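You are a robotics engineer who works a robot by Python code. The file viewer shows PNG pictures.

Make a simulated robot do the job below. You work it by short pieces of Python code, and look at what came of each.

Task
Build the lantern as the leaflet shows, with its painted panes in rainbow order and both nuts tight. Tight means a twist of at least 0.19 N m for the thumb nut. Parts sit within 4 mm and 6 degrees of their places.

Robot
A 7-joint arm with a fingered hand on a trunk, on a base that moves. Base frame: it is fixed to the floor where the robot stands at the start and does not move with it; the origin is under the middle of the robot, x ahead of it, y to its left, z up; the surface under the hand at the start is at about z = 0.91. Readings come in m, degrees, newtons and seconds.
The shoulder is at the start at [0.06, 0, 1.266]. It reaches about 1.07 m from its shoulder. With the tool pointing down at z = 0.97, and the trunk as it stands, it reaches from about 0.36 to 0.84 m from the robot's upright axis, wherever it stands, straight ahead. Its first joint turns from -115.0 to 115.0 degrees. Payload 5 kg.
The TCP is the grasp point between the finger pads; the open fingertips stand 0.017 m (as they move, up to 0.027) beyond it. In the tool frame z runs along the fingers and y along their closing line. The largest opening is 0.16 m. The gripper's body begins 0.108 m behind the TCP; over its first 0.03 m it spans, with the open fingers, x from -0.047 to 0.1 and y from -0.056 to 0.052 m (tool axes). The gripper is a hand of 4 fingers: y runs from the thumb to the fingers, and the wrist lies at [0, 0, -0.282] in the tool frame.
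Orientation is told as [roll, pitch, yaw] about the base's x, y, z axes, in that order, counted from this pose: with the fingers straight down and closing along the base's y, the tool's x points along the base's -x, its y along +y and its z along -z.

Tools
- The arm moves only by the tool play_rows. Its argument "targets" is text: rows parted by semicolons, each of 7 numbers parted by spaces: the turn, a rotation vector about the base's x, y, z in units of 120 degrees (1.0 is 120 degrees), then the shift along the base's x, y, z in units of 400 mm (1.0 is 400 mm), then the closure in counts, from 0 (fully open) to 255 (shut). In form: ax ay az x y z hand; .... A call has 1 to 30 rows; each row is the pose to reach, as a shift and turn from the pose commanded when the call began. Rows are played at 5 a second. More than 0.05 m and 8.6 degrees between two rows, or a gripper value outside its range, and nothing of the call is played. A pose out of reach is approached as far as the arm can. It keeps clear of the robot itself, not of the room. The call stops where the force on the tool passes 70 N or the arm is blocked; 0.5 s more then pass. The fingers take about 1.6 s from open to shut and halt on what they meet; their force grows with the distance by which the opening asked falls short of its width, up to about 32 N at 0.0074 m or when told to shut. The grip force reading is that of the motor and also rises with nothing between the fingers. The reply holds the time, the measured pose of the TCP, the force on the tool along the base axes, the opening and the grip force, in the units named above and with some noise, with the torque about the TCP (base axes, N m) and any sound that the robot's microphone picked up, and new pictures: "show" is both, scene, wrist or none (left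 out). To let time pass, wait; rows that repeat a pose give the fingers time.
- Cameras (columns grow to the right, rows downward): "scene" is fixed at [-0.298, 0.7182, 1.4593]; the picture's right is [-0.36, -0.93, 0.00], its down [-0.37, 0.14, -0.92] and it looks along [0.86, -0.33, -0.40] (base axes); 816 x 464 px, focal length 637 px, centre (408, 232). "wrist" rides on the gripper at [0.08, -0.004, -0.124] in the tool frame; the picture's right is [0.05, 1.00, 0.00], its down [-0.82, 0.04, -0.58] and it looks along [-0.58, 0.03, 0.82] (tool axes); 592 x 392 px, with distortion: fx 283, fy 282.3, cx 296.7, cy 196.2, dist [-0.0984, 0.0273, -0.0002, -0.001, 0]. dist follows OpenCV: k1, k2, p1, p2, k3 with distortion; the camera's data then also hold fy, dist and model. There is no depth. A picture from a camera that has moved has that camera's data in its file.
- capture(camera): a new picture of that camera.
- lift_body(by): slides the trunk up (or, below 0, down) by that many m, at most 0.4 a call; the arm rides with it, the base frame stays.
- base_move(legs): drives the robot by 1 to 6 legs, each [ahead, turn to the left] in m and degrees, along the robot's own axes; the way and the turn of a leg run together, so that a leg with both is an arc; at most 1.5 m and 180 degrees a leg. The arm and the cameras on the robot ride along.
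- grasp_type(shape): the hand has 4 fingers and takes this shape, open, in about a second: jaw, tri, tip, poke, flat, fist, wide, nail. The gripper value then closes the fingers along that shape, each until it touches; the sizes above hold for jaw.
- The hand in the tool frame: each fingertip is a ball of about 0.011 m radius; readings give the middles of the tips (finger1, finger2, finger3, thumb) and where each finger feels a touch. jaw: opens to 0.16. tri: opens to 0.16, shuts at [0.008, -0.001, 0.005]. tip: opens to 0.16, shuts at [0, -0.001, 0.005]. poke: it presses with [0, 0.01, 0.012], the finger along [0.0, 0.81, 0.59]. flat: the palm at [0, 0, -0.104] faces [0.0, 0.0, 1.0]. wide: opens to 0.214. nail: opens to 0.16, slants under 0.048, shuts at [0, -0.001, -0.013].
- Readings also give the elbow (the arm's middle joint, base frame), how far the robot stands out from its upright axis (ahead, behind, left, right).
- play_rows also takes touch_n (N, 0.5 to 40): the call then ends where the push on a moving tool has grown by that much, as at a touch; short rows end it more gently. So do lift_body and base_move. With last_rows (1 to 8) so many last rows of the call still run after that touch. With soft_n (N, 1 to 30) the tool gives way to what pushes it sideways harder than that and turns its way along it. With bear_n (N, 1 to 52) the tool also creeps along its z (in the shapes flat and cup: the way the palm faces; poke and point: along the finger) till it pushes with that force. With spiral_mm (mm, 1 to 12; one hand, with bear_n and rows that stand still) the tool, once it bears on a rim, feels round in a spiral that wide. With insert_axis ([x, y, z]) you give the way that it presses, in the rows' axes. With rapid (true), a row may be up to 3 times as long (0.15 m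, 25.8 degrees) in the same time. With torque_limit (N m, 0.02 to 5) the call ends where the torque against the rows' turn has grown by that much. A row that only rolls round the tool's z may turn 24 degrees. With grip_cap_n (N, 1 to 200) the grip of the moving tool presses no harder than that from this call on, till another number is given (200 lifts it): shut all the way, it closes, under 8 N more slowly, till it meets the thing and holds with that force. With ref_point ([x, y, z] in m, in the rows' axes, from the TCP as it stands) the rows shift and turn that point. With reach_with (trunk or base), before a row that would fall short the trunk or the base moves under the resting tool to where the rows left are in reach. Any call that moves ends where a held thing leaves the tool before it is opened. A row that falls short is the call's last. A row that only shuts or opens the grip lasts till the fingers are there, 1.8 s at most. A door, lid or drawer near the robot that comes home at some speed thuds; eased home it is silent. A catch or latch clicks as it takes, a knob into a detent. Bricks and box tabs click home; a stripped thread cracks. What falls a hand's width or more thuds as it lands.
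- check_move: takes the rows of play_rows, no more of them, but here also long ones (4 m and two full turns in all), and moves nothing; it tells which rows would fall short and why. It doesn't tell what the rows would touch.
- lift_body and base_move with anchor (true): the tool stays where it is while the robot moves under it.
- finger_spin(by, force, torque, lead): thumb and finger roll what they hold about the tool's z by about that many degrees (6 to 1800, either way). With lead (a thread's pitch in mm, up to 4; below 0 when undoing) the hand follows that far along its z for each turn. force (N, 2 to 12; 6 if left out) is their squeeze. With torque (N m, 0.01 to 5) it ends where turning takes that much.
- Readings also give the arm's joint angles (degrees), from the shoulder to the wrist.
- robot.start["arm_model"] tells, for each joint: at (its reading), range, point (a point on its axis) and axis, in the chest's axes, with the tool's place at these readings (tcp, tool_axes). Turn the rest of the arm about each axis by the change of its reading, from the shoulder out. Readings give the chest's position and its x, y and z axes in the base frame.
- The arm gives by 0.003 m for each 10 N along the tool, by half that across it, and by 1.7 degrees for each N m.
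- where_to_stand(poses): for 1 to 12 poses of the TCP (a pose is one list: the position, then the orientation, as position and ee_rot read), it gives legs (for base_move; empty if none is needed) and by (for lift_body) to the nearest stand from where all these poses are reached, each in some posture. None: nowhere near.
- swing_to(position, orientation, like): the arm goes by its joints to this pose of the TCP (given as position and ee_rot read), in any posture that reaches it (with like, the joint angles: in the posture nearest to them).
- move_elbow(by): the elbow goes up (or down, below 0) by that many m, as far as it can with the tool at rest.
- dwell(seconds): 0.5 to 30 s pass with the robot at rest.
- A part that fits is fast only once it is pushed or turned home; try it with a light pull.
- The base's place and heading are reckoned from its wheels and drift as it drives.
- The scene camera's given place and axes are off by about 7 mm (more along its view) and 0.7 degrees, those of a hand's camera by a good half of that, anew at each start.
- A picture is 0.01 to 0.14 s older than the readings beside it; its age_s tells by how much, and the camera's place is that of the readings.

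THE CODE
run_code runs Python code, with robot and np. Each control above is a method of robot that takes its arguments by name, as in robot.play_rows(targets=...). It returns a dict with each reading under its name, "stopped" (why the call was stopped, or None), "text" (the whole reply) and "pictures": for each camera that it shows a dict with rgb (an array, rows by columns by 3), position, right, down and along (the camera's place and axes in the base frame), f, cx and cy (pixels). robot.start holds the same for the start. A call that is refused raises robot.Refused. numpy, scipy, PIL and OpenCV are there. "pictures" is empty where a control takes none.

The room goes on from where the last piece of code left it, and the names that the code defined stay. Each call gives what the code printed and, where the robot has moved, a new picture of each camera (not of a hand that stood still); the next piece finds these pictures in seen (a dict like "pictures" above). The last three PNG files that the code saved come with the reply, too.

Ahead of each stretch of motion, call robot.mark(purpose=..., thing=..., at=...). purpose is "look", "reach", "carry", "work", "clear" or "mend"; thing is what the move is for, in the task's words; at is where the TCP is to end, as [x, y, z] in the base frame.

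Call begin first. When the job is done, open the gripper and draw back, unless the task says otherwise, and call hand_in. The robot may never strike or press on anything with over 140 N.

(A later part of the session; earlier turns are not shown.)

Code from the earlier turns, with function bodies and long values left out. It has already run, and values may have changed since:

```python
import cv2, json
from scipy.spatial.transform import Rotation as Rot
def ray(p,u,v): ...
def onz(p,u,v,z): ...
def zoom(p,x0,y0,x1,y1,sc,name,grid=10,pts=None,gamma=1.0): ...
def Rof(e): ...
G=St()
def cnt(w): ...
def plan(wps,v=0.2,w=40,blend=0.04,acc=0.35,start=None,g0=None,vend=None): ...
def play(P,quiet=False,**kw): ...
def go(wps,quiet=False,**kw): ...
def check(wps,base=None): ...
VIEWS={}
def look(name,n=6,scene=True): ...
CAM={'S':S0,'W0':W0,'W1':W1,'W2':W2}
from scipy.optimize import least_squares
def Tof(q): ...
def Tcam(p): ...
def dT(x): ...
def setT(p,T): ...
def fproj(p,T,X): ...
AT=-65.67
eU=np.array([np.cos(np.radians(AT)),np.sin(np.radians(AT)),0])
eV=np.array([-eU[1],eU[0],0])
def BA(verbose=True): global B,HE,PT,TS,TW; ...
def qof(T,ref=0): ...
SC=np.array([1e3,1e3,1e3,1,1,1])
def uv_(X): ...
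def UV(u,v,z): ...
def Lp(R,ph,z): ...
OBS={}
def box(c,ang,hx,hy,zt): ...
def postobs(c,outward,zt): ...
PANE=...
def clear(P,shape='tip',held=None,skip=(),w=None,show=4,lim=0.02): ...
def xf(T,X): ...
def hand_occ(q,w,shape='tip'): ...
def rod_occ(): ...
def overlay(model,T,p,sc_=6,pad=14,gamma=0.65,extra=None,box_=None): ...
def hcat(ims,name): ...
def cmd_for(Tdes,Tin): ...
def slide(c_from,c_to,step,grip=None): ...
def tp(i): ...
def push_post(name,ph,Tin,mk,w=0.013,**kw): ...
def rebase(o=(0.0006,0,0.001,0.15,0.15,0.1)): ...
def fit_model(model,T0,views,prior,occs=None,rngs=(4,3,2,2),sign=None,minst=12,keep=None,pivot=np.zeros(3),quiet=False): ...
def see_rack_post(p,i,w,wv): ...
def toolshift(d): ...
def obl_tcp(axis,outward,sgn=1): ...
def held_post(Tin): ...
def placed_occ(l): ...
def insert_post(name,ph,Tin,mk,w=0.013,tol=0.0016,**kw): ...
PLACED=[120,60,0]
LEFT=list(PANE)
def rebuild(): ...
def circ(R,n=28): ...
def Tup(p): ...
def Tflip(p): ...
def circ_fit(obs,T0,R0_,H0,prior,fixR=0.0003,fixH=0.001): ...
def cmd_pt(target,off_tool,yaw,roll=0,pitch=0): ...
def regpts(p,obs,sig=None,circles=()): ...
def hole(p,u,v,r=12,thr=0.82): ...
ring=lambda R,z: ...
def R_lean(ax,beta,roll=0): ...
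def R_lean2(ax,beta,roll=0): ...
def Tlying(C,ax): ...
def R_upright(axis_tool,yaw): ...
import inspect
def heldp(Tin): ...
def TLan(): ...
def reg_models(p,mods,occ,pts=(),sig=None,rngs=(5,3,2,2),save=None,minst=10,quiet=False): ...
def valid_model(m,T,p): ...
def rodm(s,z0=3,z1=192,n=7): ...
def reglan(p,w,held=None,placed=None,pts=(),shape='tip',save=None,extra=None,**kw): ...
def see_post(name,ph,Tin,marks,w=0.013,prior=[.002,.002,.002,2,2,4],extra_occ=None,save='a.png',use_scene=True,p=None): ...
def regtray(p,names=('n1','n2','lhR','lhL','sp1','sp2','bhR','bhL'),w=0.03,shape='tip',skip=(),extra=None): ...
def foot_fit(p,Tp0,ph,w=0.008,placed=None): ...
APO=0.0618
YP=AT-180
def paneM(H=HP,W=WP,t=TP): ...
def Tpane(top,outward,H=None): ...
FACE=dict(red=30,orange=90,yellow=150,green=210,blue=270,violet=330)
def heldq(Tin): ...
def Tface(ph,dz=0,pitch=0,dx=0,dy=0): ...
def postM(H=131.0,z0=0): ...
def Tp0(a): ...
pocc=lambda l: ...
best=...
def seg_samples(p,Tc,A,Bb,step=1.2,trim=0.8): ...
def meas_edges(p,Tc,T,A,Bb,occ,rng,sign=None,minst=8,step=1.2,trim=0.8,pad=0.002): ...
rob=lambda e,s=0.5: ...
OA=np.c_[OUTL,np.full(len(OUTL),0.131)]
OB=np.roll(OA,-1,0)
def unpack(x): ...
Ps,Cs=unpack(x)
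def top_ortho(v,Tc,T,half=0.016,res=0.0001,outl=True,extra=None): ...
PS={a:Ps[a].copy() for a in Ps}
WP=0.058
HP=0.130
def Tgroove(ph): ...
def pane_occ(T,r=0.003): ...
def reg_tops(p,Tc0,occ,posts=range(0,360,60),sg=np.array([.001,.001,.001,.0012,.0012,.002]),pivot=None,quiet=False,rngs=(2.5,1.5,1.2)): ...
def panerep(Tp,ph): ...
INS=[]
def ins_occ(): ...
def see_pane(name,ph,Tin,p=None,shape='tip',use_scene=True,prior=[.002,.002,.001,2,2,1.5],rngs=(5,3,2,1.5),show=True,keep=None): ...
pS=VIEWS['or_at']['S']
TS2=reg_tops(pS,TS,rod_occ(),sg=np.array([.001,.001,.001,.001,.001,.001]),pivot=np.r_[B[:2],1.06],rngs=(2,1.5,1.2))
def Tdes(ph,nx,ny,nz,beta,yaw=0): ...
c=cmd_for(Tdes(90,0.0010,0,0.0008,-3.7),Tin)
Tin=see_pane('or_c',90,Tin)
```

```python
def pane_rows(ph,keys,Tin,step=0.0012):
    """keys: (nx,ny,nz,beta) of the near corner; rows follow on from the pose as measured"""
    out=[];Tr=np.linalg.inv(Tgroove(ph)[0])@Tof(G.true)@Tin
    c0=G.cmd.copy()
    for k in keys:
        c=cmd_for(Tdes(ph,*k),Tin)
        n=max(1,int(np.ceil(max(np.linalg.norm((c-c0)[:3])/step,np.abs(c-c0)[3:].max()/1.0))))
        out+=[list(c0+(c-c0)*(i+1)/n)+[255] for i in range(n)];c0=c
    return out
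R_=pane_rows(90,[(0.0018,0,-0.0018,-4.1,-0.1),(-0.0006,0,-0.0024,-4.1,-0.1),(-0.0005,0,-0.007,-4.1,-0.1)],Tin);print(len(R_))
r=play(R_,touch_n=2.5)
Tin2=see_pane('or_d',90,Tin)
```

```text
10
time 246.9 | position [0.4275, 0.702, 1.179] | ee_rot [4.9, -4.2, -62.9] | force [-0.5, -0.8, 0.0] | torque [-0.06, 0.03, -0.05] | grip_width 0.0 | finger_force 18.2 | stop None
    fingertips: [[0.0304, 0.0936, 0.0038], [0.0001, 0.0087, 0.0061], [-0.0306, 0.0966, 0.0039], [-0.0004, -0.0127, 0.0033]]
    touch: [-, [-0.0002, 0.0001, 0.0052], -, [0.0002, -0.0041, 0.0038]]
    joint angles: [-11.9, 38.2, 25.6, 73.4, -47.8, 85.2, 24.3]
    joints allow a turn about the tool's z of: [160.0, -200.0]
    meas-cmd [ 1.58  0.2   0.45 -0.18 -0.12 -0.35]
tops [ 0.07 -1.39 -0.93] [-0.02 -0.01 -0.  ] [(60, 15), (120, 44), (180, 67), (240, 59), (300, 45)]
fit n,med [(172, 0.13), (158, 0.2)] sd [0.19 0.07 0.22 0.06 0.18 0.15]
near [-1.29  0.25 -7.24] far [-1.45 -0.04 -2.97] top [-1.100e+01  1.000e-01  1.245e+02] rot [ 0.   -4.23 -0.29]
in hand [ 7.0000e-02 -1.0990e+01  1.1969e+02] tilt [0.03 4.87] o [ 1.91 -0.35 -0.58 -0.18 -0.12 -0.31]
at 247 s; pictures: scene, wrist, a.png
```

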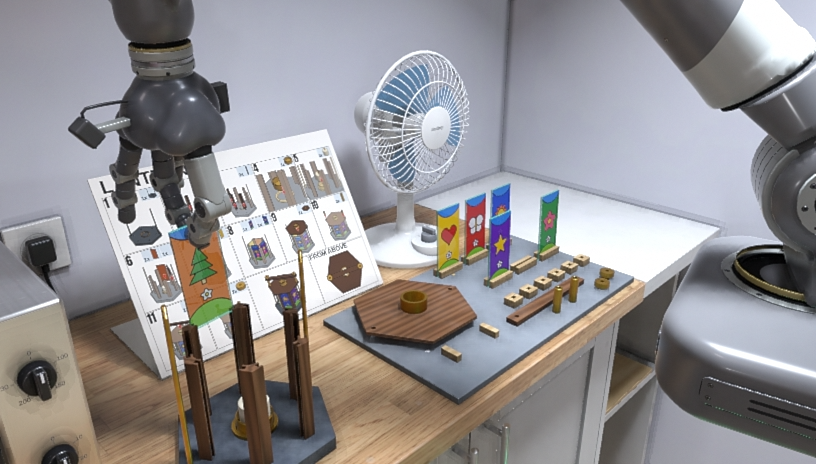

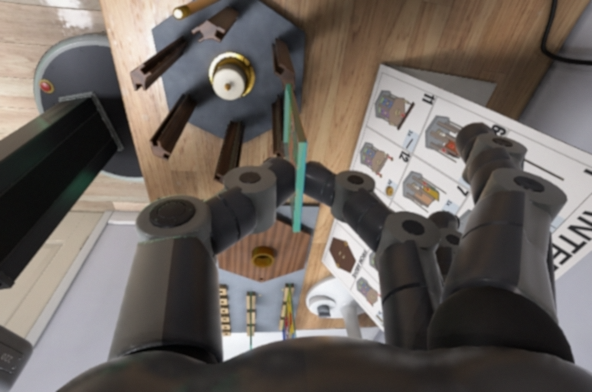

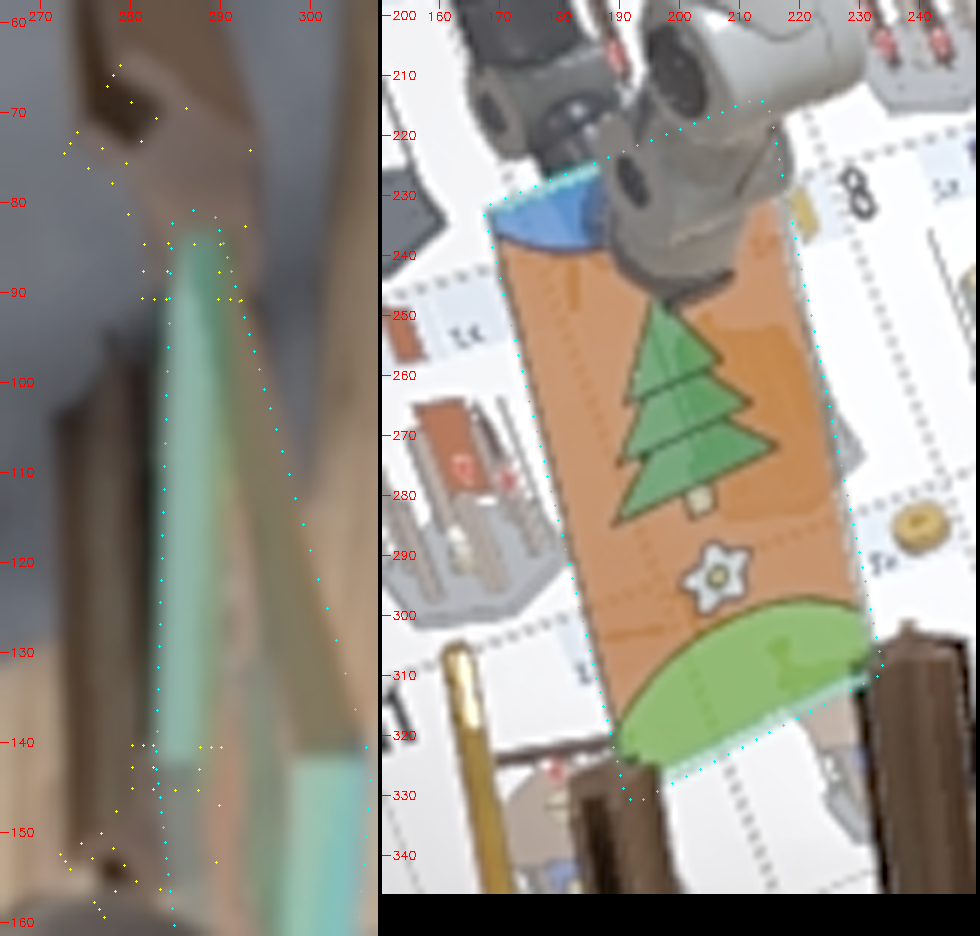

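```python
Tin=Tin2
R_=pane_rows(90,[(0.0,0,-0.013,-1.3,0),(0,0,-0.020,0,0)],Tin,step=0.004)
cend=cmd_for(Tdes(90,0,0,-0.1345,0),Tin)
R_+=slide(R_[-1],cend+[0,0,0.006,0,0,0],0.0075,255)+slide(cend+[0,0,0.006,0,0,0],cend,0.002,255);print(len(R_),cend.round(4))
r=play(R_,touch_n=4)
p=look('or_s',10)
wv=reglan(p,0.004,heldq(Tin));print((G.o*SC).round(2));panerep(Tof(G.true)@Tin,90)
hcat([zoom(p['S'],160,280,340,464,5,None,10,gamma=0.8)],'s.png')
```

```text
25 [  0.4305   0.6927   1.0495   5.0561   0.1483 -62.2582]
time 254.0 | position [0.4309, 0.694, 1.052] | ee_rot [4.8, 0.1, -62.4] | force [0.1, -0.3, 0.0] | torque [0.01, -0.01, 0.04] | grip_width 0.0 | finger_force 18.8 | stop stopped in row 25: the force on the tool changed by as much as was asked; the commanded pose now lies on the row's line, as far along as the tool got
    fingertips: [[0.0304, 0.0936, 0.0038], [0.0001, 0.0087, 0.0061], [-0.0306, 0.0966, 0.0039], [-0.0004, -0.0127, 0.0033]]
    touch: [-, [-0.0007, -0.0002, 0.0049], -, [-0.0006, -0.0038, 0.0044]]
    joint angles: [-8.5, 43.4, 25.2, 84.7, -41.7, 62.4, 33.4]
    joints allow a turn about the tool's z of: [230.0, -220.0]
    stopped in row 25: the force on the tool changed by as much as was asked; the commanded pose now lies on the row's line, as far along as the tool got
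    meas-cmd [0. 0. 0. 0. 0. 0.]
reg [-0.73  1.62  0.02] [-0.01  0.   -0.04] sd [0.33 0.38 0.49] [(70, 0.01, 0.09)] []
[1.78 0.1  0.12 0.01 0.   0.04]
near [  -1.6     0.78 -131.25] far [  -1.6     0.99 -131.32] top [-1.5  1.  -1.3] rot [-0.07  0.07  0.21]
at 254 s; pictures: scene, wrist, s.png
```

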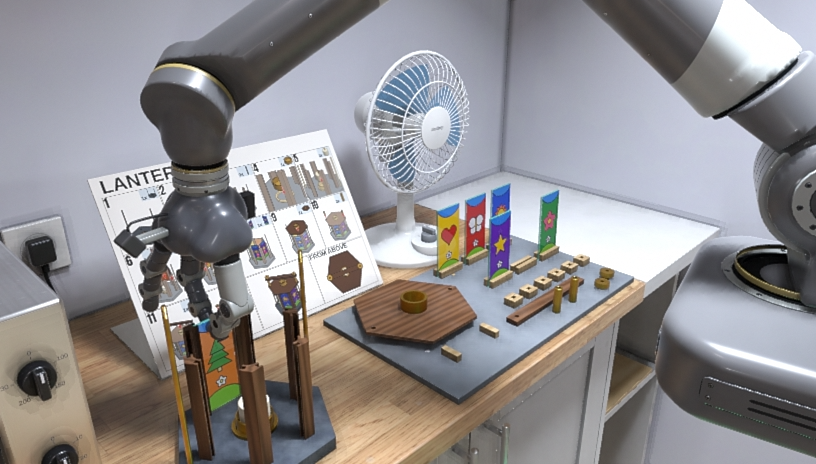

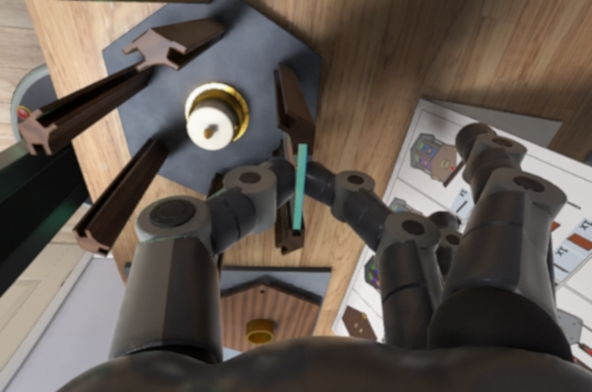

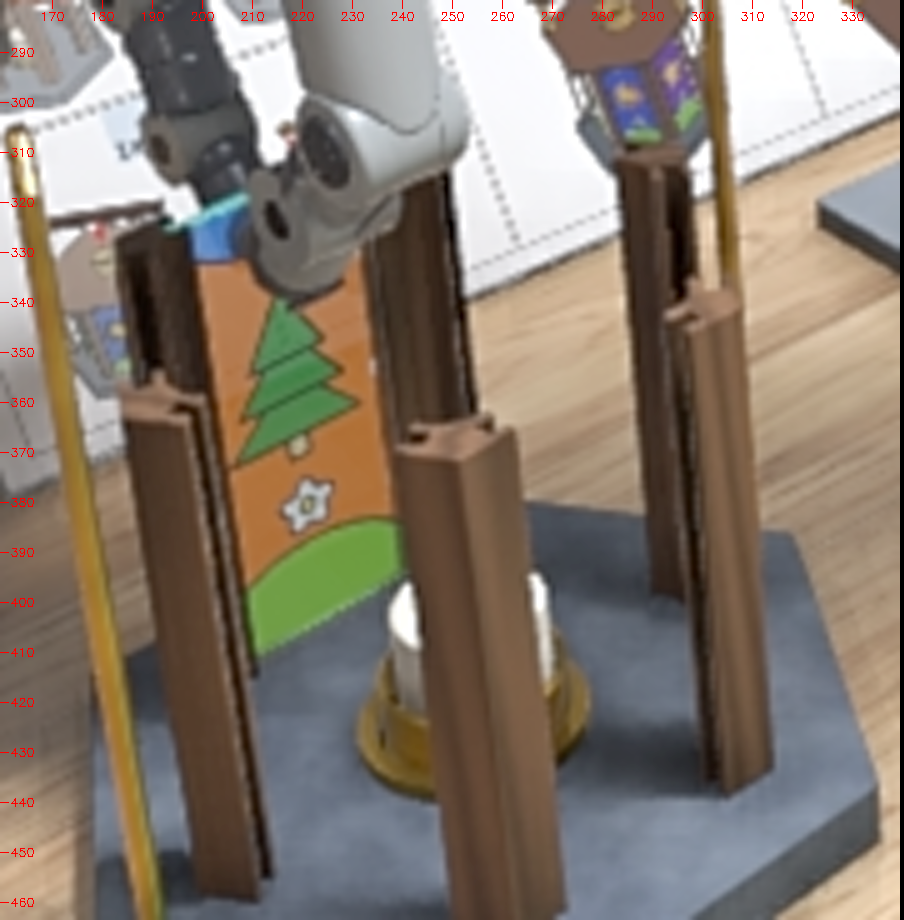

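```python
INS.append('orange')
_rb=rebuild
def rebuild2():
    _rb()
    for a in PLACED: OBS['p%d'%a]=postobs(Lp(B[4],a,0),B[3]+a,B[2]+0.1325)
    for k in INS:
        T=Tgroove(FACE[k])[0];OBS['in_'+k]=box(T[:3,3],B[3]+FACE[k]-90,0.029,0.002,B[2]+0.131)
rebuild2()
def grasp_pane(k,roll=4.6,pitch=0,depth=0.0125,off=(0,0)):
    R=Rof([roll,pitch,YP]);X=PANE[k]-[0,0,depth]
    return np.r_[X-R@np.array([0,-0.0018,0.0045])-np.r_[off,0],roll,pitch,YP]
for pt in(0,-10,-15,-20):
    g=grasp_pane('red',pitch=pt);print(pt,g.round(4),end=' ');clear([np.r_[g,cnt(0.03)]],'tip',show=4,lim=0.03)
    X=Rof(g[3:])@np.array([-0.03,0.094,0.004])+g[:3];print('   full sag',round((OBS['violet'](X[None])[0]-0.011)*1e3,1))
g=grasp_pane('red',pitch=-16,off=(0.001,0.0012))
a=G.cmd+[0,0,0.001,0,0,0]
wps=[list(a[:2])+[1.17,a[3],a[4],a[5],cnt(0.028)],list(UV(0.16,0.64,1.19))+[4.6,-5,-165,cnt(0.03)],list(g+[0,0,0.085,0,0,0])+[cnt(0.03)],list(g)+[cnt(0.03)]]
P=plan(wps,v=0.23,w=41,blend=[0.025,0.12,0.035],acc=0.3,start=a,g0=cnt(0.028))
clear(P,'tip',show=12,lim=0.04);check(wps);print(len(P))
```

```text
0 [ 7.2280e-01  1.9030e-01  1.0444e+00  4.6000e+00  0.0000e+00 -2.4567e+02] clear(1 rows): ['thumb-fan -3.0@0', 'f3-violet 4.6@0', 'body-fan 11.7@0', 'thumb-red 12.2@0']
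   full sag -7.5
-10 [ 7.2310e-01  1.8950e-01  1.0443e+00  4.6000e+00 -1.0000e+01 -2.4567e+02] clear(1 rows): ['thumb-fan -3.0@0', 'f3-violet 7.6@0', 'body-fan 11.7@0', 'thumb-red 12.2@0']
   full sag -7.5
-15 [ 7.2330e-01  1.8920e-01  1.0442e+00  4.6000e+00 -1.5000e+01 -2.4567e+02] clear(1 rows): ['thumb-fan -3.0@0', 'f3-violet 8.7@0', 'body-fan 11.7@0', 'thumb-red 12.2@0']
   full sag -6.3
-20 [ 7.2340e-01  1.8880e-01  1.0441e+00  4.6000e+00 -2.0000e+01 -2.4567e+02] clear(1 rows): ['thumb-fan -3.0@0', 'f3-violet 9.8@0', 'body-fan 11.7@0', 'thumb-red 12.2@0']
   full sag -4.6
clear(31 rows): ['thumb-fan -1.6@28', 'f3-violet 10.1@30', 'thumb-red 10.8@29', 'thumb-in_orange 12.4@0', 'f2-in_orange 12.6@0', 'body-fan 13.1@28', 'f2-red 16.2@29', 'f2-p120 18.4@0', 'thumb-p120 19.0@0', 'thumb-p60 21.3@0', 'f2-p60 21.7@0', 'thumb-rod0 24.9@8']
every row is in reach
fingertips at the last pose, as now bent (base frame): [[0.65, 0.12, 1.039], [0.715, 0.184, 1.038], [0.624, 0.172, 1.055], [0.734, 0.192, 1.04]]
31
at 254 s; pictures: scene, wrist
```

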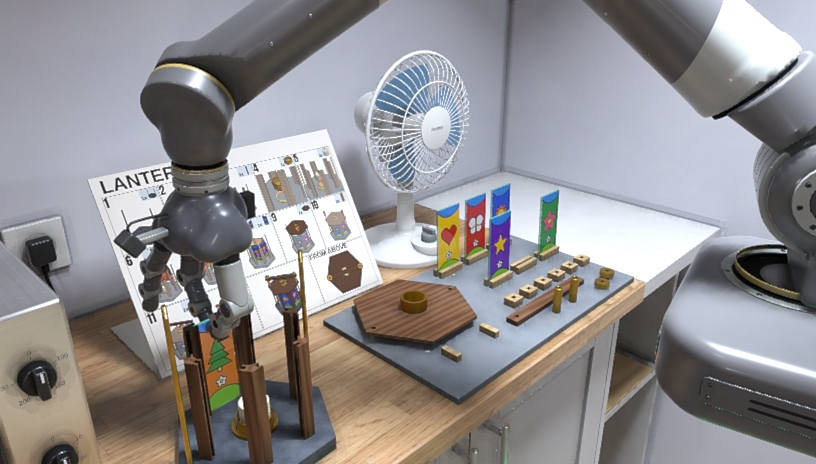

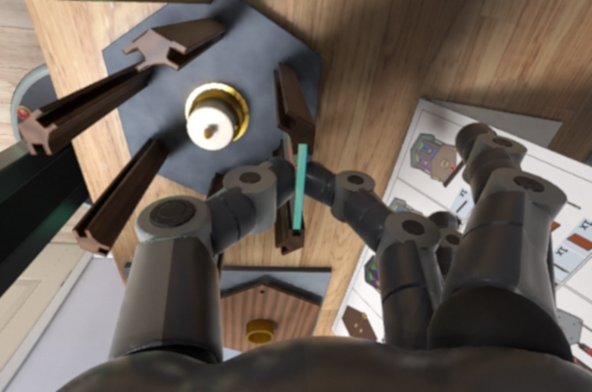

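```python
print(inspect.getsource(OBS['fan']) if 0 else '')
X=UV(-0.1,0.86,1.16);L=[]
for n,v in VIEWS.items():
    if abs(v['tcp'][2]-1.1)>0.4: continue
    Tc=Tof(v.get('true',v['tcp']))@HE;Y=(X-Tc[:3,3])@Tc[:3,:3]
    if Y[2]>0.05 and abs(Y[0]/Y[2])<1.35 and abs(Y[1]/Y[2])<0.95: L.append(n);print(n,v['tcp'].round(3),fproj(v,Tc,X).round(0))
print([k for k in CAM])
sv=setT(p['S'],TS2);hcat([zoom(sv,340,30,500,280,4,None,10)],'a.png')
```

```text
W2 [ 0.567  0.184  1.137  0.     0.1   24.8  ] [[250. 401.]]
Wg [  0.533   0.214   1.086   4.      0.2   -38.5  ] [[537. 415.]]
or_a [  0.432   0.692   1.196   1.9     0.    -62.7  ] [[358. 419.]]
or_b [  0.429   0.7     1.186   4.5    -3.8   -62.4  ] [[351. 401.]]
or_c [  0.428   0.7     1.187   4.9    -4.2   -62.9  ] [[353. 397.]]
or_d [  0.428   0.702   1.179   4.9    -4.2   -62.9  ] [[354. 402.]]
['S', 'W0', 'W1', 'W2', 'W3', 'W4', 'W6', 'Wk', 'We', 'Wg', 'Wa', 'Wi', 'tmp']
at 254 s; pictures: a.png
```

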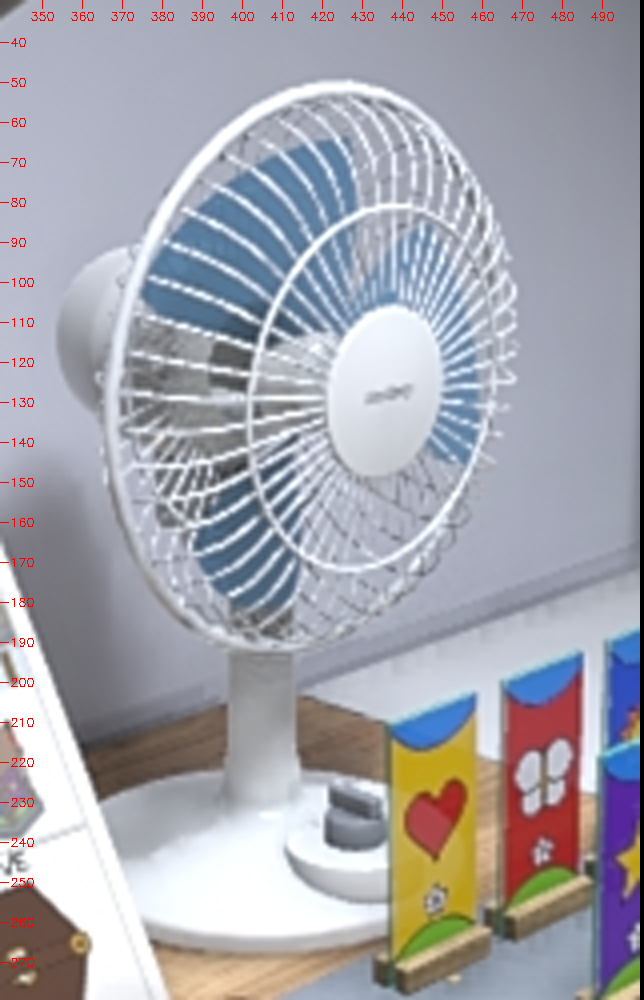

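```python
v=VIEWS['or_at'];wv=setT(v,Tof(v['true'])@HE)
hcat([zoom(wv,0,40,200,392,4,None,20,gamma=0.8)],'a.png')
for uv in((408,267),(405,228),(430,235)): print(uv,np.round(uv_(onz(sv,*uv,0.92 if uv[1]>260 else 0.945)),3))
for uv in((436,127),(421,128),(450,125),(414,121),(424,49),(408,192),(365,135),(402,130),(462,125)):
    r_=ray(sv,*uv);o=np.array(sv['position'])
    print(uv,[np.round(uv_(o+r_*((vv-o@eV)/(r_@eV))),3).tolist() for vv in(0.82,0.85,0.88,0.91)])
```

```text
(408, 267) [-0.014  0.806  0.92 ]
(405, 228) [-0.104  0.904  0.945]
(430, 235) [-0.113  0.841  0.945]
(436, 127) [[-0.102, 0.82, 1.174], [-0.136, 0.85, 1.163], [-0.169, 0.88, 1.152], [-0.203, 0.91, 1.141]]
(421, 128) [[-0.062, 0.82, 1.179], [-0.094, 0.85, 1.168], [-0.125, 0.88, 1.157], [-0.157, 0.91, 1.147]]
(450, 125) [[-0.142, 0.82, 1.171], [-0.177, 0.85, 1.159], [-0.212, 0.88, 1.148], [-0.247, 0.91, 1.137]]
(414, 121) [[-0.043, 0.82, 1.195], [-0.075, 0.85, 1.185], [-0.106, 0.88, 1.175], [-0.137, 0.91, 1.164]]
(424, 49) [[-0.068, 0.82, 1.317], [-0.1, 0.85, 1.312], [-0.132, 0.88, 1.306], [-0.164, 0.91, 1.301]]
(408, 192) [[-0.028, 0.82, 1.065], [-0.058, 0.85, 1.049], [-0.089, 0.88, 1.034], [-0.12, 0.91, 1.019]]
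(365, 135) [[0.074, 0.82, 1.191], [0.048, 0.85, 1.181], [0.021, 0.88, 1.171], [-0.006, 0.91, 1.16]]
(402, 130) [[-0.013, 0.82, 1.184], [-0.043, 0.85, 1.173], [-0.073, 0.88, 1.163], [-0.103, 0.91, 1.152]]
(462, 125) [[-0.178, 0.82, 1.164], [-0.214, 0.85, 1.153], [-0.25, 0.88, 1.142], [-0.287, 0.91, 1.13]]
at 254 s; pictures: a.png
```

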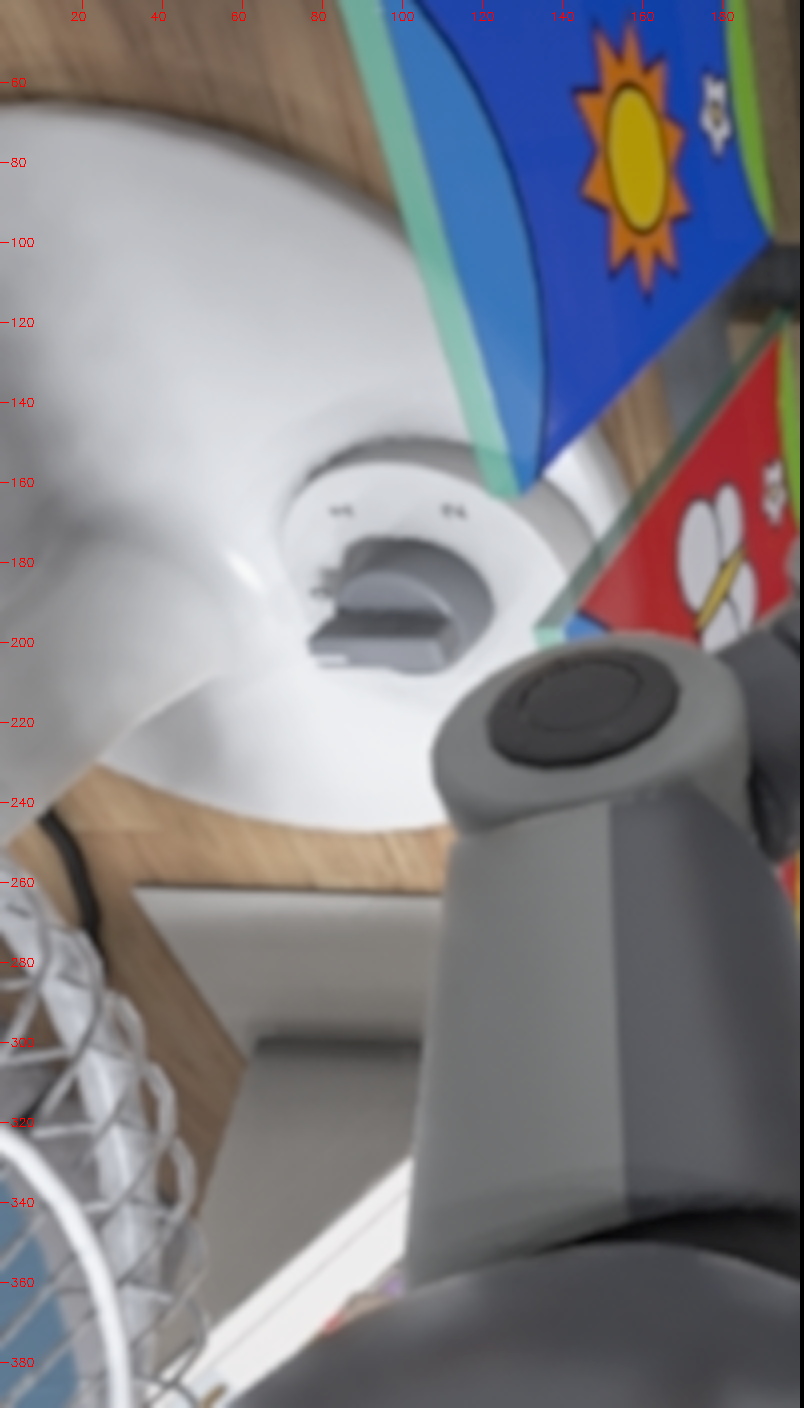

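```python
ring=[(sv,402.5,130),(sv,438,81),(sv,462,122),(sv,425,172),(sv,410,101),(sv,455,92),(sv,450,158),(sv,408,160),(wv,0,322),(wv,14,334),(wv,24,355),(wv,30,390)]
rim=[(sv,367,135),(sv,424,51),(sv,408,191),(sv,385,77),(sv,379,175),(wv,8,268),(wv,27,310),(wv,33,350)]
def fanres(x):
    c=UV(*x[:3]);n=Rot.from_euler('z',AT-90+x[3],degrees=True).apply([np.cos(np.radians(x[4])),0,np.sin(np.radians(x[4]))]);r=[]
    for l,R_,d in((ring,x[5],x[7]),(rim,x[6],0),([(sv,435.5,127)],0,x[8])):
        for cam,u,v_ in l:
            o=np.array(cam['position']);ra=ray(cam,u,v_);cc=c+n*d;X=o+ra*((cc-o)@n)/(ra@n);r.append((np.linalg.norm(X-cc)-R_)*1e3)
    return np.r_[r,(x[8]-x[7]-0.005)*200,x[4]*0.2]
s=least_squares(fanres,[-0.1,0.88,1.17,0,0,0.085,0.135,0.04,0.045],x_scale=[.01,.01,.01,1,1,.01,.01,.01,.01]);print(s.x.round(3),s.fun.round(1));FANX=s.x
```

```text
[-0.091  0.855  1.175  1.075  0.964  0.084  0.13   0.039  0.043] [-0.9 -0.7 -0.6  0.1  0.9 -1.5  0.4  0.2  0.5  1.2  0.4  0.   1.3  2.4
 -1.8 -1.7 -0.7  1.3 -0.2 -0.7  1.  -0.1  0.2]
at 254 s; pictures: none, as the robot has not moved
```

```python
def fan_sdf(X):
    u=-X@eU;v=X@eV;R_=np.hypot(u+0.091,X[:,2]-1.175);c=0.03
    q=np.c_[R_-(0.134-c),np.abs(v-0.86)-(0.047-c)];d=np.linalg.norm(np.maximum(q,0),axis=1)+np.minimum(q.max(1),0)-c
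    q=np.c_[np.hypot(u+0.095,v-0.885)-0.11,X[:,2]-0.975];d2=np.linalg.norm(np.maximum(q,0),axis=1)+np.minimum(q.max(1),0)
    return np.minimum(d,d2)
OBS['fan']=fan_sdf
def grasp_pane(k,yaw=AT,roll=4.6,pitch=0,depth=0.010,off=(0,0)):
    R=Rof([roll,pitch,yaw]);X=PANE[k]-[0,0,depth]
    return np.r_[X-R@np.array([0,-0.0012,0.005])-np.r_[off,0],roll,pitch,yaw]
g=grasp_pane('red');print(g.round(4))
a=G.cmd+[0,0,0.001,0,0,0];up=a.copy();up[2]=1.175
clear([np.r_[a,cnt(0.026)],np.r_[up,cnt(0.026)]],'tip',show=6,lim=0.03);clear([np.r_[up,0]],'jaw',show=6,lim=0.05)
e3=np.r_[eV,0,0,0]
wps=[list(UV(0.12,0.68,1.175))+[4.6,0,AT,cnt(0.05)],list(g-0.03*e3+[0,0,0.085,0,0,0])+[cnt(0.024)],list(g+[0,0,0.036,0,0,0])+[cnt(0.024)],list(g)+[cnt(0.024)]]
P=plan(wps,v=0.22,w=41,blend=[0.1,0.04,0.012],acc=0.28,start=up,g0=0)
clear(P,'jaw',show=12,lim=0.04);check([up]+wps);print(len(P))
for k in('red','yellow','green','blue','violet'):
    ph=FACE[k];X=Lp(APO,ph,B[2]+0.1325+0.016);print(k,end=' ');clear([list(X)+[4.6,0,B[3]+ph+90,cnt(0.02)]],'jaw',show=8,lim=0.02)
```

```text
[  0.7248   0.1912   1.0473   4.6      0.     -65.67  ]
clear(2 rows): ['thumb-in_orange 11.4@0', 'f2-in_orange 11.6@0', 'f2-p120 17.9@0', 'thumb-p120 18.2@0', 'thumb-p60 20.6@0', 'f2-p60 21.2@0']
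clear(1 rows): []
clear(20 rows): ['f2-fan 6.7@17', 'f1-fan 6.7@17', 'f3-fan 6.7@17', 'thumb-red 9.8@18', 'f2-red 11.2@18', 'f1-red 11.2@18', 'f3-red 11.2@18', 'f1-yellow 17.8@18', 'f3-blue 18.3@18', 'thumb-rod0 19.5@3', 'thumb-violet 30.2@19', 'body-fan 32.5@17']
every row is in reach
fingertips at the last pose, as now bent (base frame): [[0.799, 0.256, 1.05], [0.733, 0.193, 1.041], [0.825, 0.202, 1.05], [0.714, 0.184, 1.042]]
20
red clear(1 rows): ['f1-p0 5.8@0', 'f3-p60 5.8@0', 'f3-in_orange 7.7@0', 'thumb-p0 19.4@0', 'thumb-p60 19.4@0', 'f2-p60 19.5@0', 'f2-p0 19.5@0']
yellow clear(1 rows): ['f1-p120 5.8@0', 'f3-p180 5.8@0', 'f1-in_orange 7.7@0', 'thumb-p120 19.4@0', 'thumb-p180 19.4@0', 'f2-p120 19.5@0', 'f2-p180 19.5@0']
green clear(1 rows): ['f1-p180 5.8@0', 'f3-p240 5.8@0', 'thumb-p180 19.4@0', 'thumb-p240 19.4@0', 'f2-p180 19.5@0', 'f2-p240 19.5@0']
blue clear(1 rows): ['f3-p300 5.8@0', 'f1-p240 5.8@0', 'thumb-p240 19.4@0', 'thumb-p300 19.4@0', 'f2-p300 19.5@0', 'f2-p240 19.5@0']
violet clear(1 rows): ['f1-p300 5.8@0', 'f3-p0 5.8@0', 'thumb-p0 19.4@0', 'thumb-p300 19.4@0', 'f2-p300 19.5@0', 'f2-p0 19.5@0']
at 254 s; pictures: scene, wrist
```

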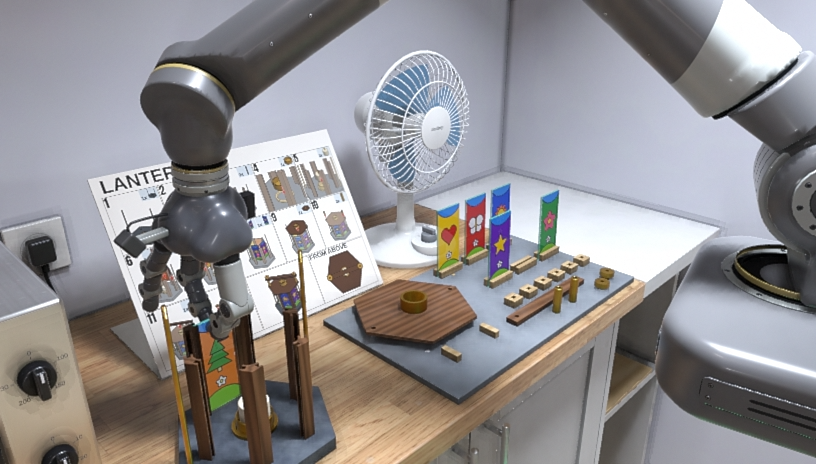

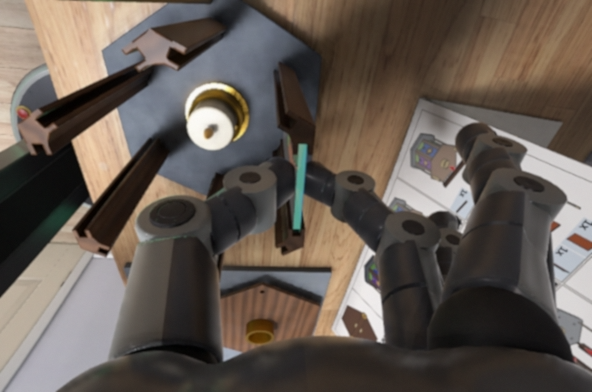

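```python
up[2]=1.185
robot.mark(purpose='clear',thing='orange pane',at=up[:3].round(4).tolist())
r=play([list(G.cmd)+[cnt(0.026)]],quiet=True);print(r['grip_width'],r['force'])
r=go([up],v=0.2,acc=0.4,quiet=True)
g=g-0.0015*e3
robot.mark(purpose='reach',thing='red pane',at=g[:3].round(4).tolist())
r=robot.grasp_type(shape='jaw');G.last=r;G.grip=0;print(r['position'],r['grip_width'],r['shape'] if 'shape' in r else '')
wps=[list(UV(0.12,0.675,1.185))+[4.6,0,AT,cnt(0.04)],list(g-0.03*e3+[0,0,0.085,0,0,0])+[cnt(0.024)],list(g+[0,0,0.036,0,0,0])+[cnt(0.024)],list(g)+[cnt(0.024)]]
r=go(wps,v=0.22,w=41,blend=[0.1,0.04,0.012],acc=0.25)
def see_tray_pane(name,k,w,shape,Tp0=None,prior=[.002,.002,.001,.7,.5,1.5]):
    p=look(name,10);L0=list(LEFT);wv=regtray(p,w=w,shape=shape)
    Tp=fit_model(paneM(HP,WP),Tpane(PANE[k],AT-90) if Tp0 is None else Tp0,[wv],prior,hand_occ(p['true'],w,shape),pivot=np.array([0,0,HP if Tp0 is None else 0]),keep=lambda i,s:s[:,2]>0.02)
    Ti=np.linalg.inv(Tof(p['true']))@Tp;print('top in tool',(xf(Ti,np.array([0,0,HP]))*1e3).round(1),'tilt',np.degrees(Ti[:2,2]).round(2),'yaw',np.degrees(Ti[1,0]).round(2),'moved',((xf(Tp,np.array([0,0,HP]))-PANE[k])*1e3).round(1))
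    hcat([overlay(paneM(HP,WP),Tp,wv,4,pad=30)],'a.png');return Tp,Ti
Tp,Ti=see_tray_pane('re_at','red',0.024,'jaw')
```

```text
0.0253 [-0.5, -1.1, -0.5]
[0.4311, 0.6918, 1.1835] 0.1597 jaw
time 262.5 | position [0.723, 0.1858, 1.0464] | ee_rot [4.7, 0.1, -65.3] | force [0.3, -0.6, 0.3] | torque [0.03, 0.0, 0.01] | grip_width 0.0246 | finger_force 0.0 | stop None
    fingertips: [[0.03, 0.0214, 0.0056], [0.0, 0.0224, 0.0061], [-0.0305, 0.0227, 0.0062], [0.0, -0.0257, 0.004]]
    joint angles: [42.7, 37.4, 14.6, 93.5, -24.1, 53.7, -27.0]
    joints allow a turn about the tool's z of: [300.0, -160.0]
    meas-cmd [-0.44 -4.76 -0.93  0.1   0.1   0.37]
reg [ 0.17 -0.11  0.96] [-0.04  0.03  0.05] {'n1': (-0.0, -0.2), 'n2': (0.1, -0.1), 'bhR': (-0.0, 0.5)}
o [-0.54 -4.62 -1.89  0.14  0.13  0.33]
fit n,med [(136, 0.27)] sd [0.79 0.16 0.86 0.15 0.48 0.2 ]
top in tool [ 3.   2.8 -5.9] tilt [0.08 3.  ] yaw 0.03 moved [-0.4 -1.2 -0.7]
at 262 s; pictures: scene, wrist, a.png
```

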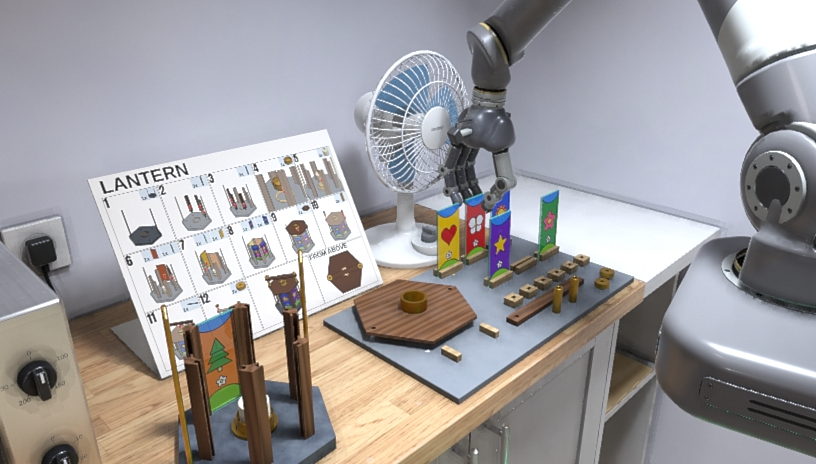

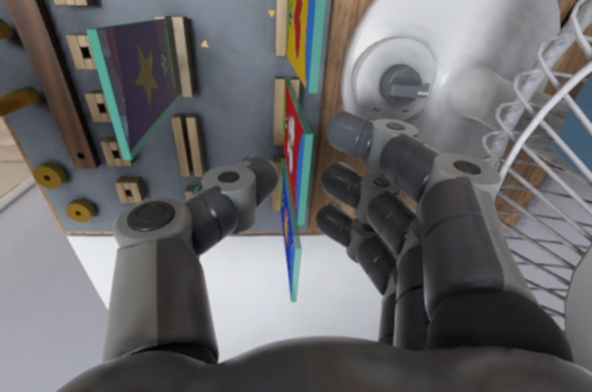

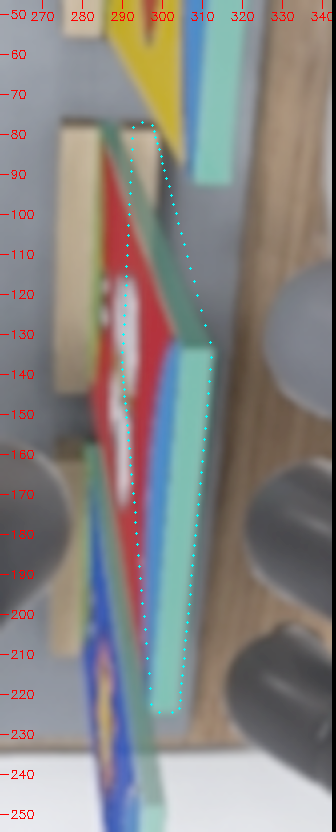

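```python
def Tlean(k,lean=2.5):
    T=Tpane(PANE[k],AT-90);Pv=np.eye(4);Pv[2,3]=HP
    return T@Pv@dT(np.r_[0,0,0,np.radians(lean),0,0])@np.linalg.inv(Pv)
def see_tray_pane(name,k,w,shape,Tp0=None,prior=[.002,.002,.001,1.5,.5,1.5],p=None):
    p=look(name,10) if p is None else p
    wv=regtray(p,w=w,shape=shape)
    Tp=fit_model(paneM(HP,WP),Tlean(k) if Tp0 is None else Tp0,[wv],prior,hand_occ(p['true'],w,shape),pivot=np.array([0,0,HP if Tp0 is None else 0]),keep=lambda i,s:s[:,2]>0.015)
    Ti=np.linalg.inv(Tof(p['true']))@Tp;print('top in tool',(xf(Ti,np.array([0,0,HP]))*1e3).round(1),'tilt',np.degrees(Ti[:2,2]).round(2),'yaw',np.degrees(Ti[1,0]).round(2),'moved',((xf(Tp,np.array([0,0,HP]))-PANE[k])*1e3).round(1),'lean',round(np.degrees(Tp[:3,2]@eV),2))
    hcat([overlay(paneM(HP,WP),Tp,wv,4,pad=30)],'a.png');return Tp,Ti
print(np.degrees(Tlean('red')[:3,2]@eV))
Tp,Ti=see_tray_pane('re_at','red',0.024,'jaw',p=VIEWS['re_at'])
```

```text
2.4992068009800197
reg [ 0.17 -0.11  0.96] [-0.04  0.03  0.05] {'n1': (-0.0, -0.2), 'n2': (0.1, -0.1), 'bhR': (-0.0, 0.5)}
o [-0.54 -4.62 -1.89  0.14  0.13  0.33]
fit n,med [(142, 0.22)] sd [0.76 0.19 0.84 0.17 0.49 0.22]
top in tool [ 3.6  2.7 -6.4] tilt [-0.02  4.88] yaw 0.27 moved [-0.7 -0.7 -0.2] lean 0.15
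at 262 s; pictures: a.png
```

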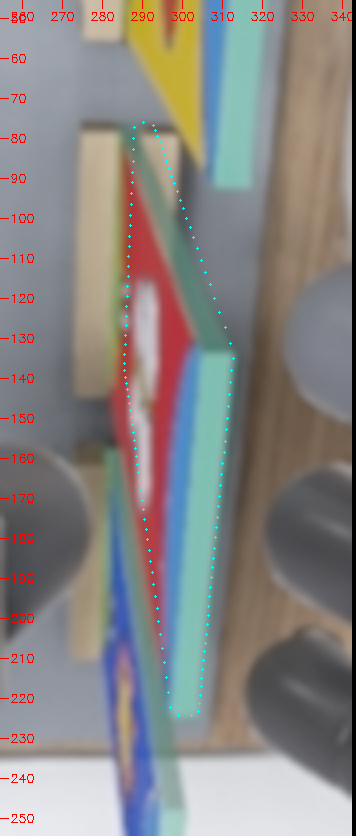

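```python
c=toolshift([0.0042,0.0028,-0.002])
r=play([list(c)+[G.grip],list(c)+[255]],grip_cap_n=18)
p=look('re_g',10);wv=regtray(p,w=0.004,shape='jaw')
hcat([zoom(p,240,50,380,260,5,None,10,gamma=0.8)],'a.png')
```

```text
time 264.1 | position [0.7261, 0.192, 1.0484] | ee_rot [4.7, 0.1, -65.4] | force [-0.1, 1.3, -0.5] | torque [0.0, -0.03, 0.0] | grip_width 0.0003 | finger_force 18.0 | stop None
    fingertips: [[0.0298, 0.0102, 0.006], [0.0003, 0.0101, 0.0065], [-0.0301, 0.0096, 0.0057], [0.0004, -0.0119, 0.0033]]
    touch: [[0.0282, 0.0009, 0.0045], [-0.0002, 0.0013, 0.0041], [-0.0305, 0.0007, 0.0053], [0.0006, -0.0035, 0.0042]]
    joint angles: [42.1, 37.5, 14.6, 92.9, -24.2, 54.2, -26.7]
    joints allow a turn about the tool's z of: [300.0, -160.0]
    meas-cmd [ 1.99 -3.48 -1.14  0.1   0.1   0.27]
reg [ 0.12 -0.75  0.54] [-0.03  0.03  0.02] {'n1': (-0.0, -0.2), 'n2': (0.1, -0.1), 'bhR': (-0.1, 0.5)}
o [ 1.3  -3.66 -1.74  0.13  0.13  0.25]
at 264 s; pictures: scene, wrist, a.png
```

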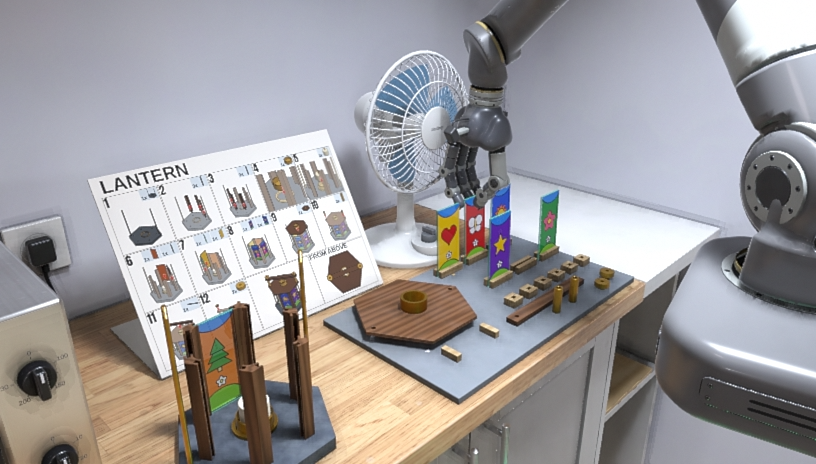

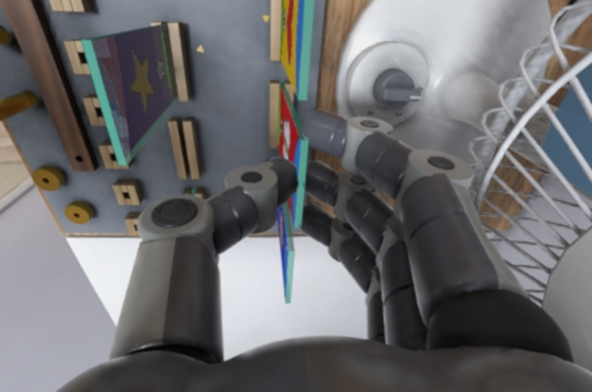

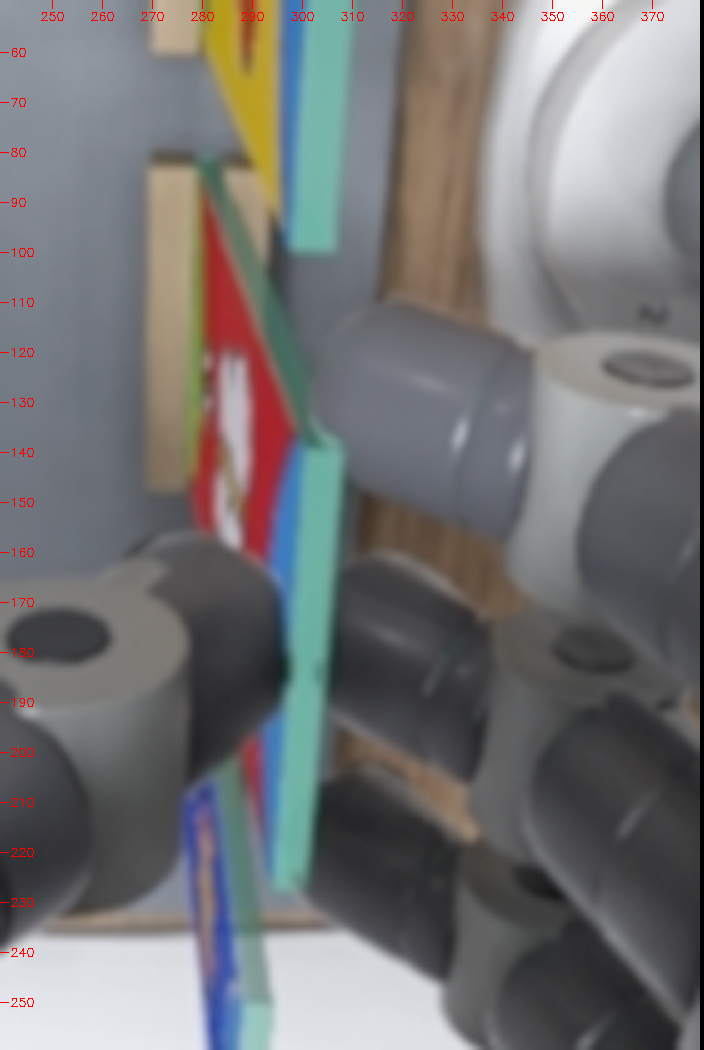

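```python
TinJ=np.eye(4);TinJ[:3,:3]=Rot.from_euler('x',5.5,degrees=True).as_matrix()@np.diag([1,-1,-1]);TinJ[:3,3]=np.array([-0.001,-0.0003,-0.006])-TinJ[:3,2]*HP
print(TinJ.round(4));Tin=TinJ.copy()
LEFT.remove('red');rebuild2()
def Tdes(ph,nx,ny,nz,beta,yaw=0,side=-1):
    """pane pose by its leading bottom corner (side -1: towards post ph+30); nx>0 = short of the groove's end; beta<0 = that corner lower"""
    Tg,_=Tgroove(ph);T=np.eye(4);T[:3,:3]=Rot.from_euler('yz',[-side*beta,yaw],degrees=True).as_matrix()
    T[:3,3]=np.array([side*(WP/2-nx),ny,nz])-T[:3,:3]@np.array([side*WP/2,0,0]);return Tg@T
def nominal(T,Tin,yaw,o=np.zeros(6)): return qof(T@np.linalg.inv(Tin),yaw)-o
ce=nominal(Tdes(30,0.0013,0,0.007,-4,side=1),Tin,57);print(ce.round(4))
a=G.cmd.copy()
wps=[list(a+[0,0,0.028,0,0,0]),list(a-0.032*e3+[0,0,0.075,0,0,0]),list(UV(-0.10,0.70,1.215))+[5,0,-55],list(UV(0.25,0.70,1.225))+[5,0,35],list(ce+[0,0,0.025,0,0,0]),list(ce)]
P=plan(wps,v=0.2,w=41,blend=[0.012,0.025,0.05,0.08,0.015],acc=0.3)
Pt=P.copy();Pt[:6,:6]+=G.o
clear(Pt,'jaw',held=heldq(Tin),w=0.003,show=12,lim=0.04);check(wps);print(len(P))
```

```text
[[ 1.      0.      0.     -0.001 ]
 [ 0.     -0.9954  0.0958 -0.0128]
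 [ 0.     -0.0958 -0.9954  0.1234]
 [ 0.      0.      0.      1.    ]]
[ 0.4237  0.6239  1.1959  5.5    -4.     57.393 ]
clear(23 rows): ['held-rod0 5.3@20', 'held-p0 6.2@22', 'held-counter 7.8@0', 'f3-fan 9.5@0', 'held-p60 9.5@22', 'f2-fan 9.6@0', 'f1-fan 9.7@0', 'f1-yellow 10.7@0', 'f3-blue 12.0@0', 'held-in_orange 15.6@22', 'held-blue 17.9@0', 'held-yellow 18.7@0']
every row is in reach
fingertips at the last pose, as now bent (base frame): [[0.4, 0.602, 1.188], [0.416, 0.628, 1.189], [0.432, 0.653, 1.192], [0.434, 0.616, 1.19]]
23
at 264 s; pictures: scene, wrist
```

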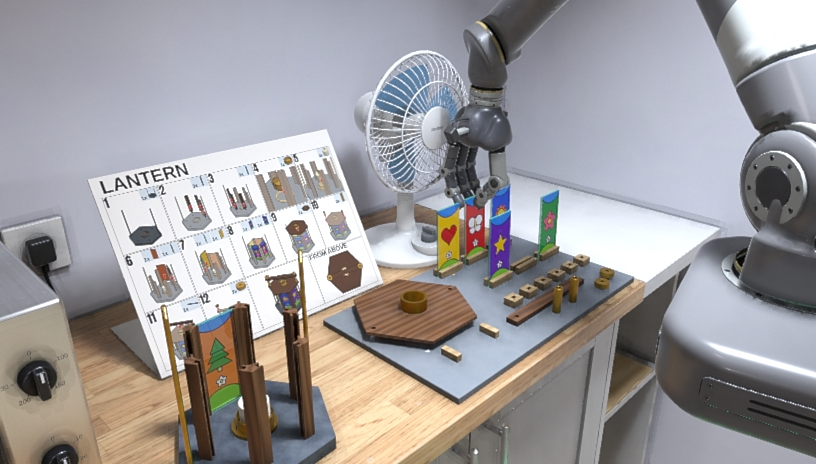

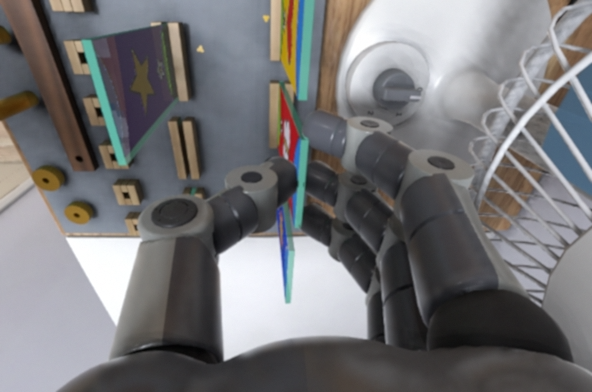

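```python
wps=[list(a+[0,0,0.028,0,0,0]),list(a-0.032*e3+[0,0,0.075,0,0,0]),list(UV(-0.10,0.70,1.215))+[5,0,-55],list(UV(0.27,0.715,1.225))+[5,0,45],list(ce+0.022*e3+[0,0,0.028,0,0,0]),list(ce)]
P=plan(wps,v=0.2,w=41,blend=[0.012,0.025,0.05,0.08,0.018],acc=0.3)
Pt=P.copy();Pt[:6,:6]+=G.o
clear(Pt,'jaw',held=heldq(Tin),w=0.003,show=6,lim=0.04)
robot.mark(purpose='carry',thing='red pane',at=[round(ce[0],4),round(ce[1],4),1.076])
r=play(P)
Tin=see_pane('re_a',30,Tin,shape='jaw',rngs=(6,4,3,2,1.5))
```

```text
clear(24 rows): ['held-p0 6.2@23', 'held-counter 7.8@0', 'f3-fan 9.5@0', 'held-p60 9.5@23', 'f2-fan 9.6@0', 'f1-fan 9.7@0']
time 269.4 | position [0.4248, 0.6219, 1.1941] | ee_rot [5.7, -3.9, 57.6] | force [0.3, -0.2, -0.3] | torque [-0.03, 0.01, -0.01] | grip_width 0.0003 | finger_force 18.1 | stop None
    fingertips: [[0.0298, 0.0102, 0.006], [0.0007, 0.0093, 0.006], [-0.0302, 0.0093, 0.0062], [0.0004, -0.0119, 0.0033]]
    touch: [[0.0285, 0.0005, 0.0045], [-0.0003, 0.001, 0.0057], [-0.0303, 0.0005, 0.0051], [-0.0003, -0.0027, 0.0051]]
    joint angles: [16.5, 30.7, 48.5, 91.3, -40.4, 75.2, -97.6]
    joints allow a turn about the tool's z of: [290.0, -80.0]
    meas-cmd [ 1.06 -2.02 -1.82  0.2   0.1   0.21]
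tops [-0.1   0.22 -0.63] [-0.   -0.01  0.07] [(0, 55), (60, 9), (240, 47), (300, 60)]
fit n,med [(149, 0.3), (130, 0.42)] sd [0.33 0.07 0.31 0.1  0.26 0.19]
near [0.73 0.71 9.6 ] far [0.67 1.07 6.93] top [  6.7   0.5 138.1] rot [0.18 2.64 0.35]
in hand [  2.53 -12.58 120.64] tilt [-1.3   5.85] o [ 2.05  0.96 -3.26  0.18  0.06  0.25]
at 269 s; pictures: scene, wrist, a.png
```

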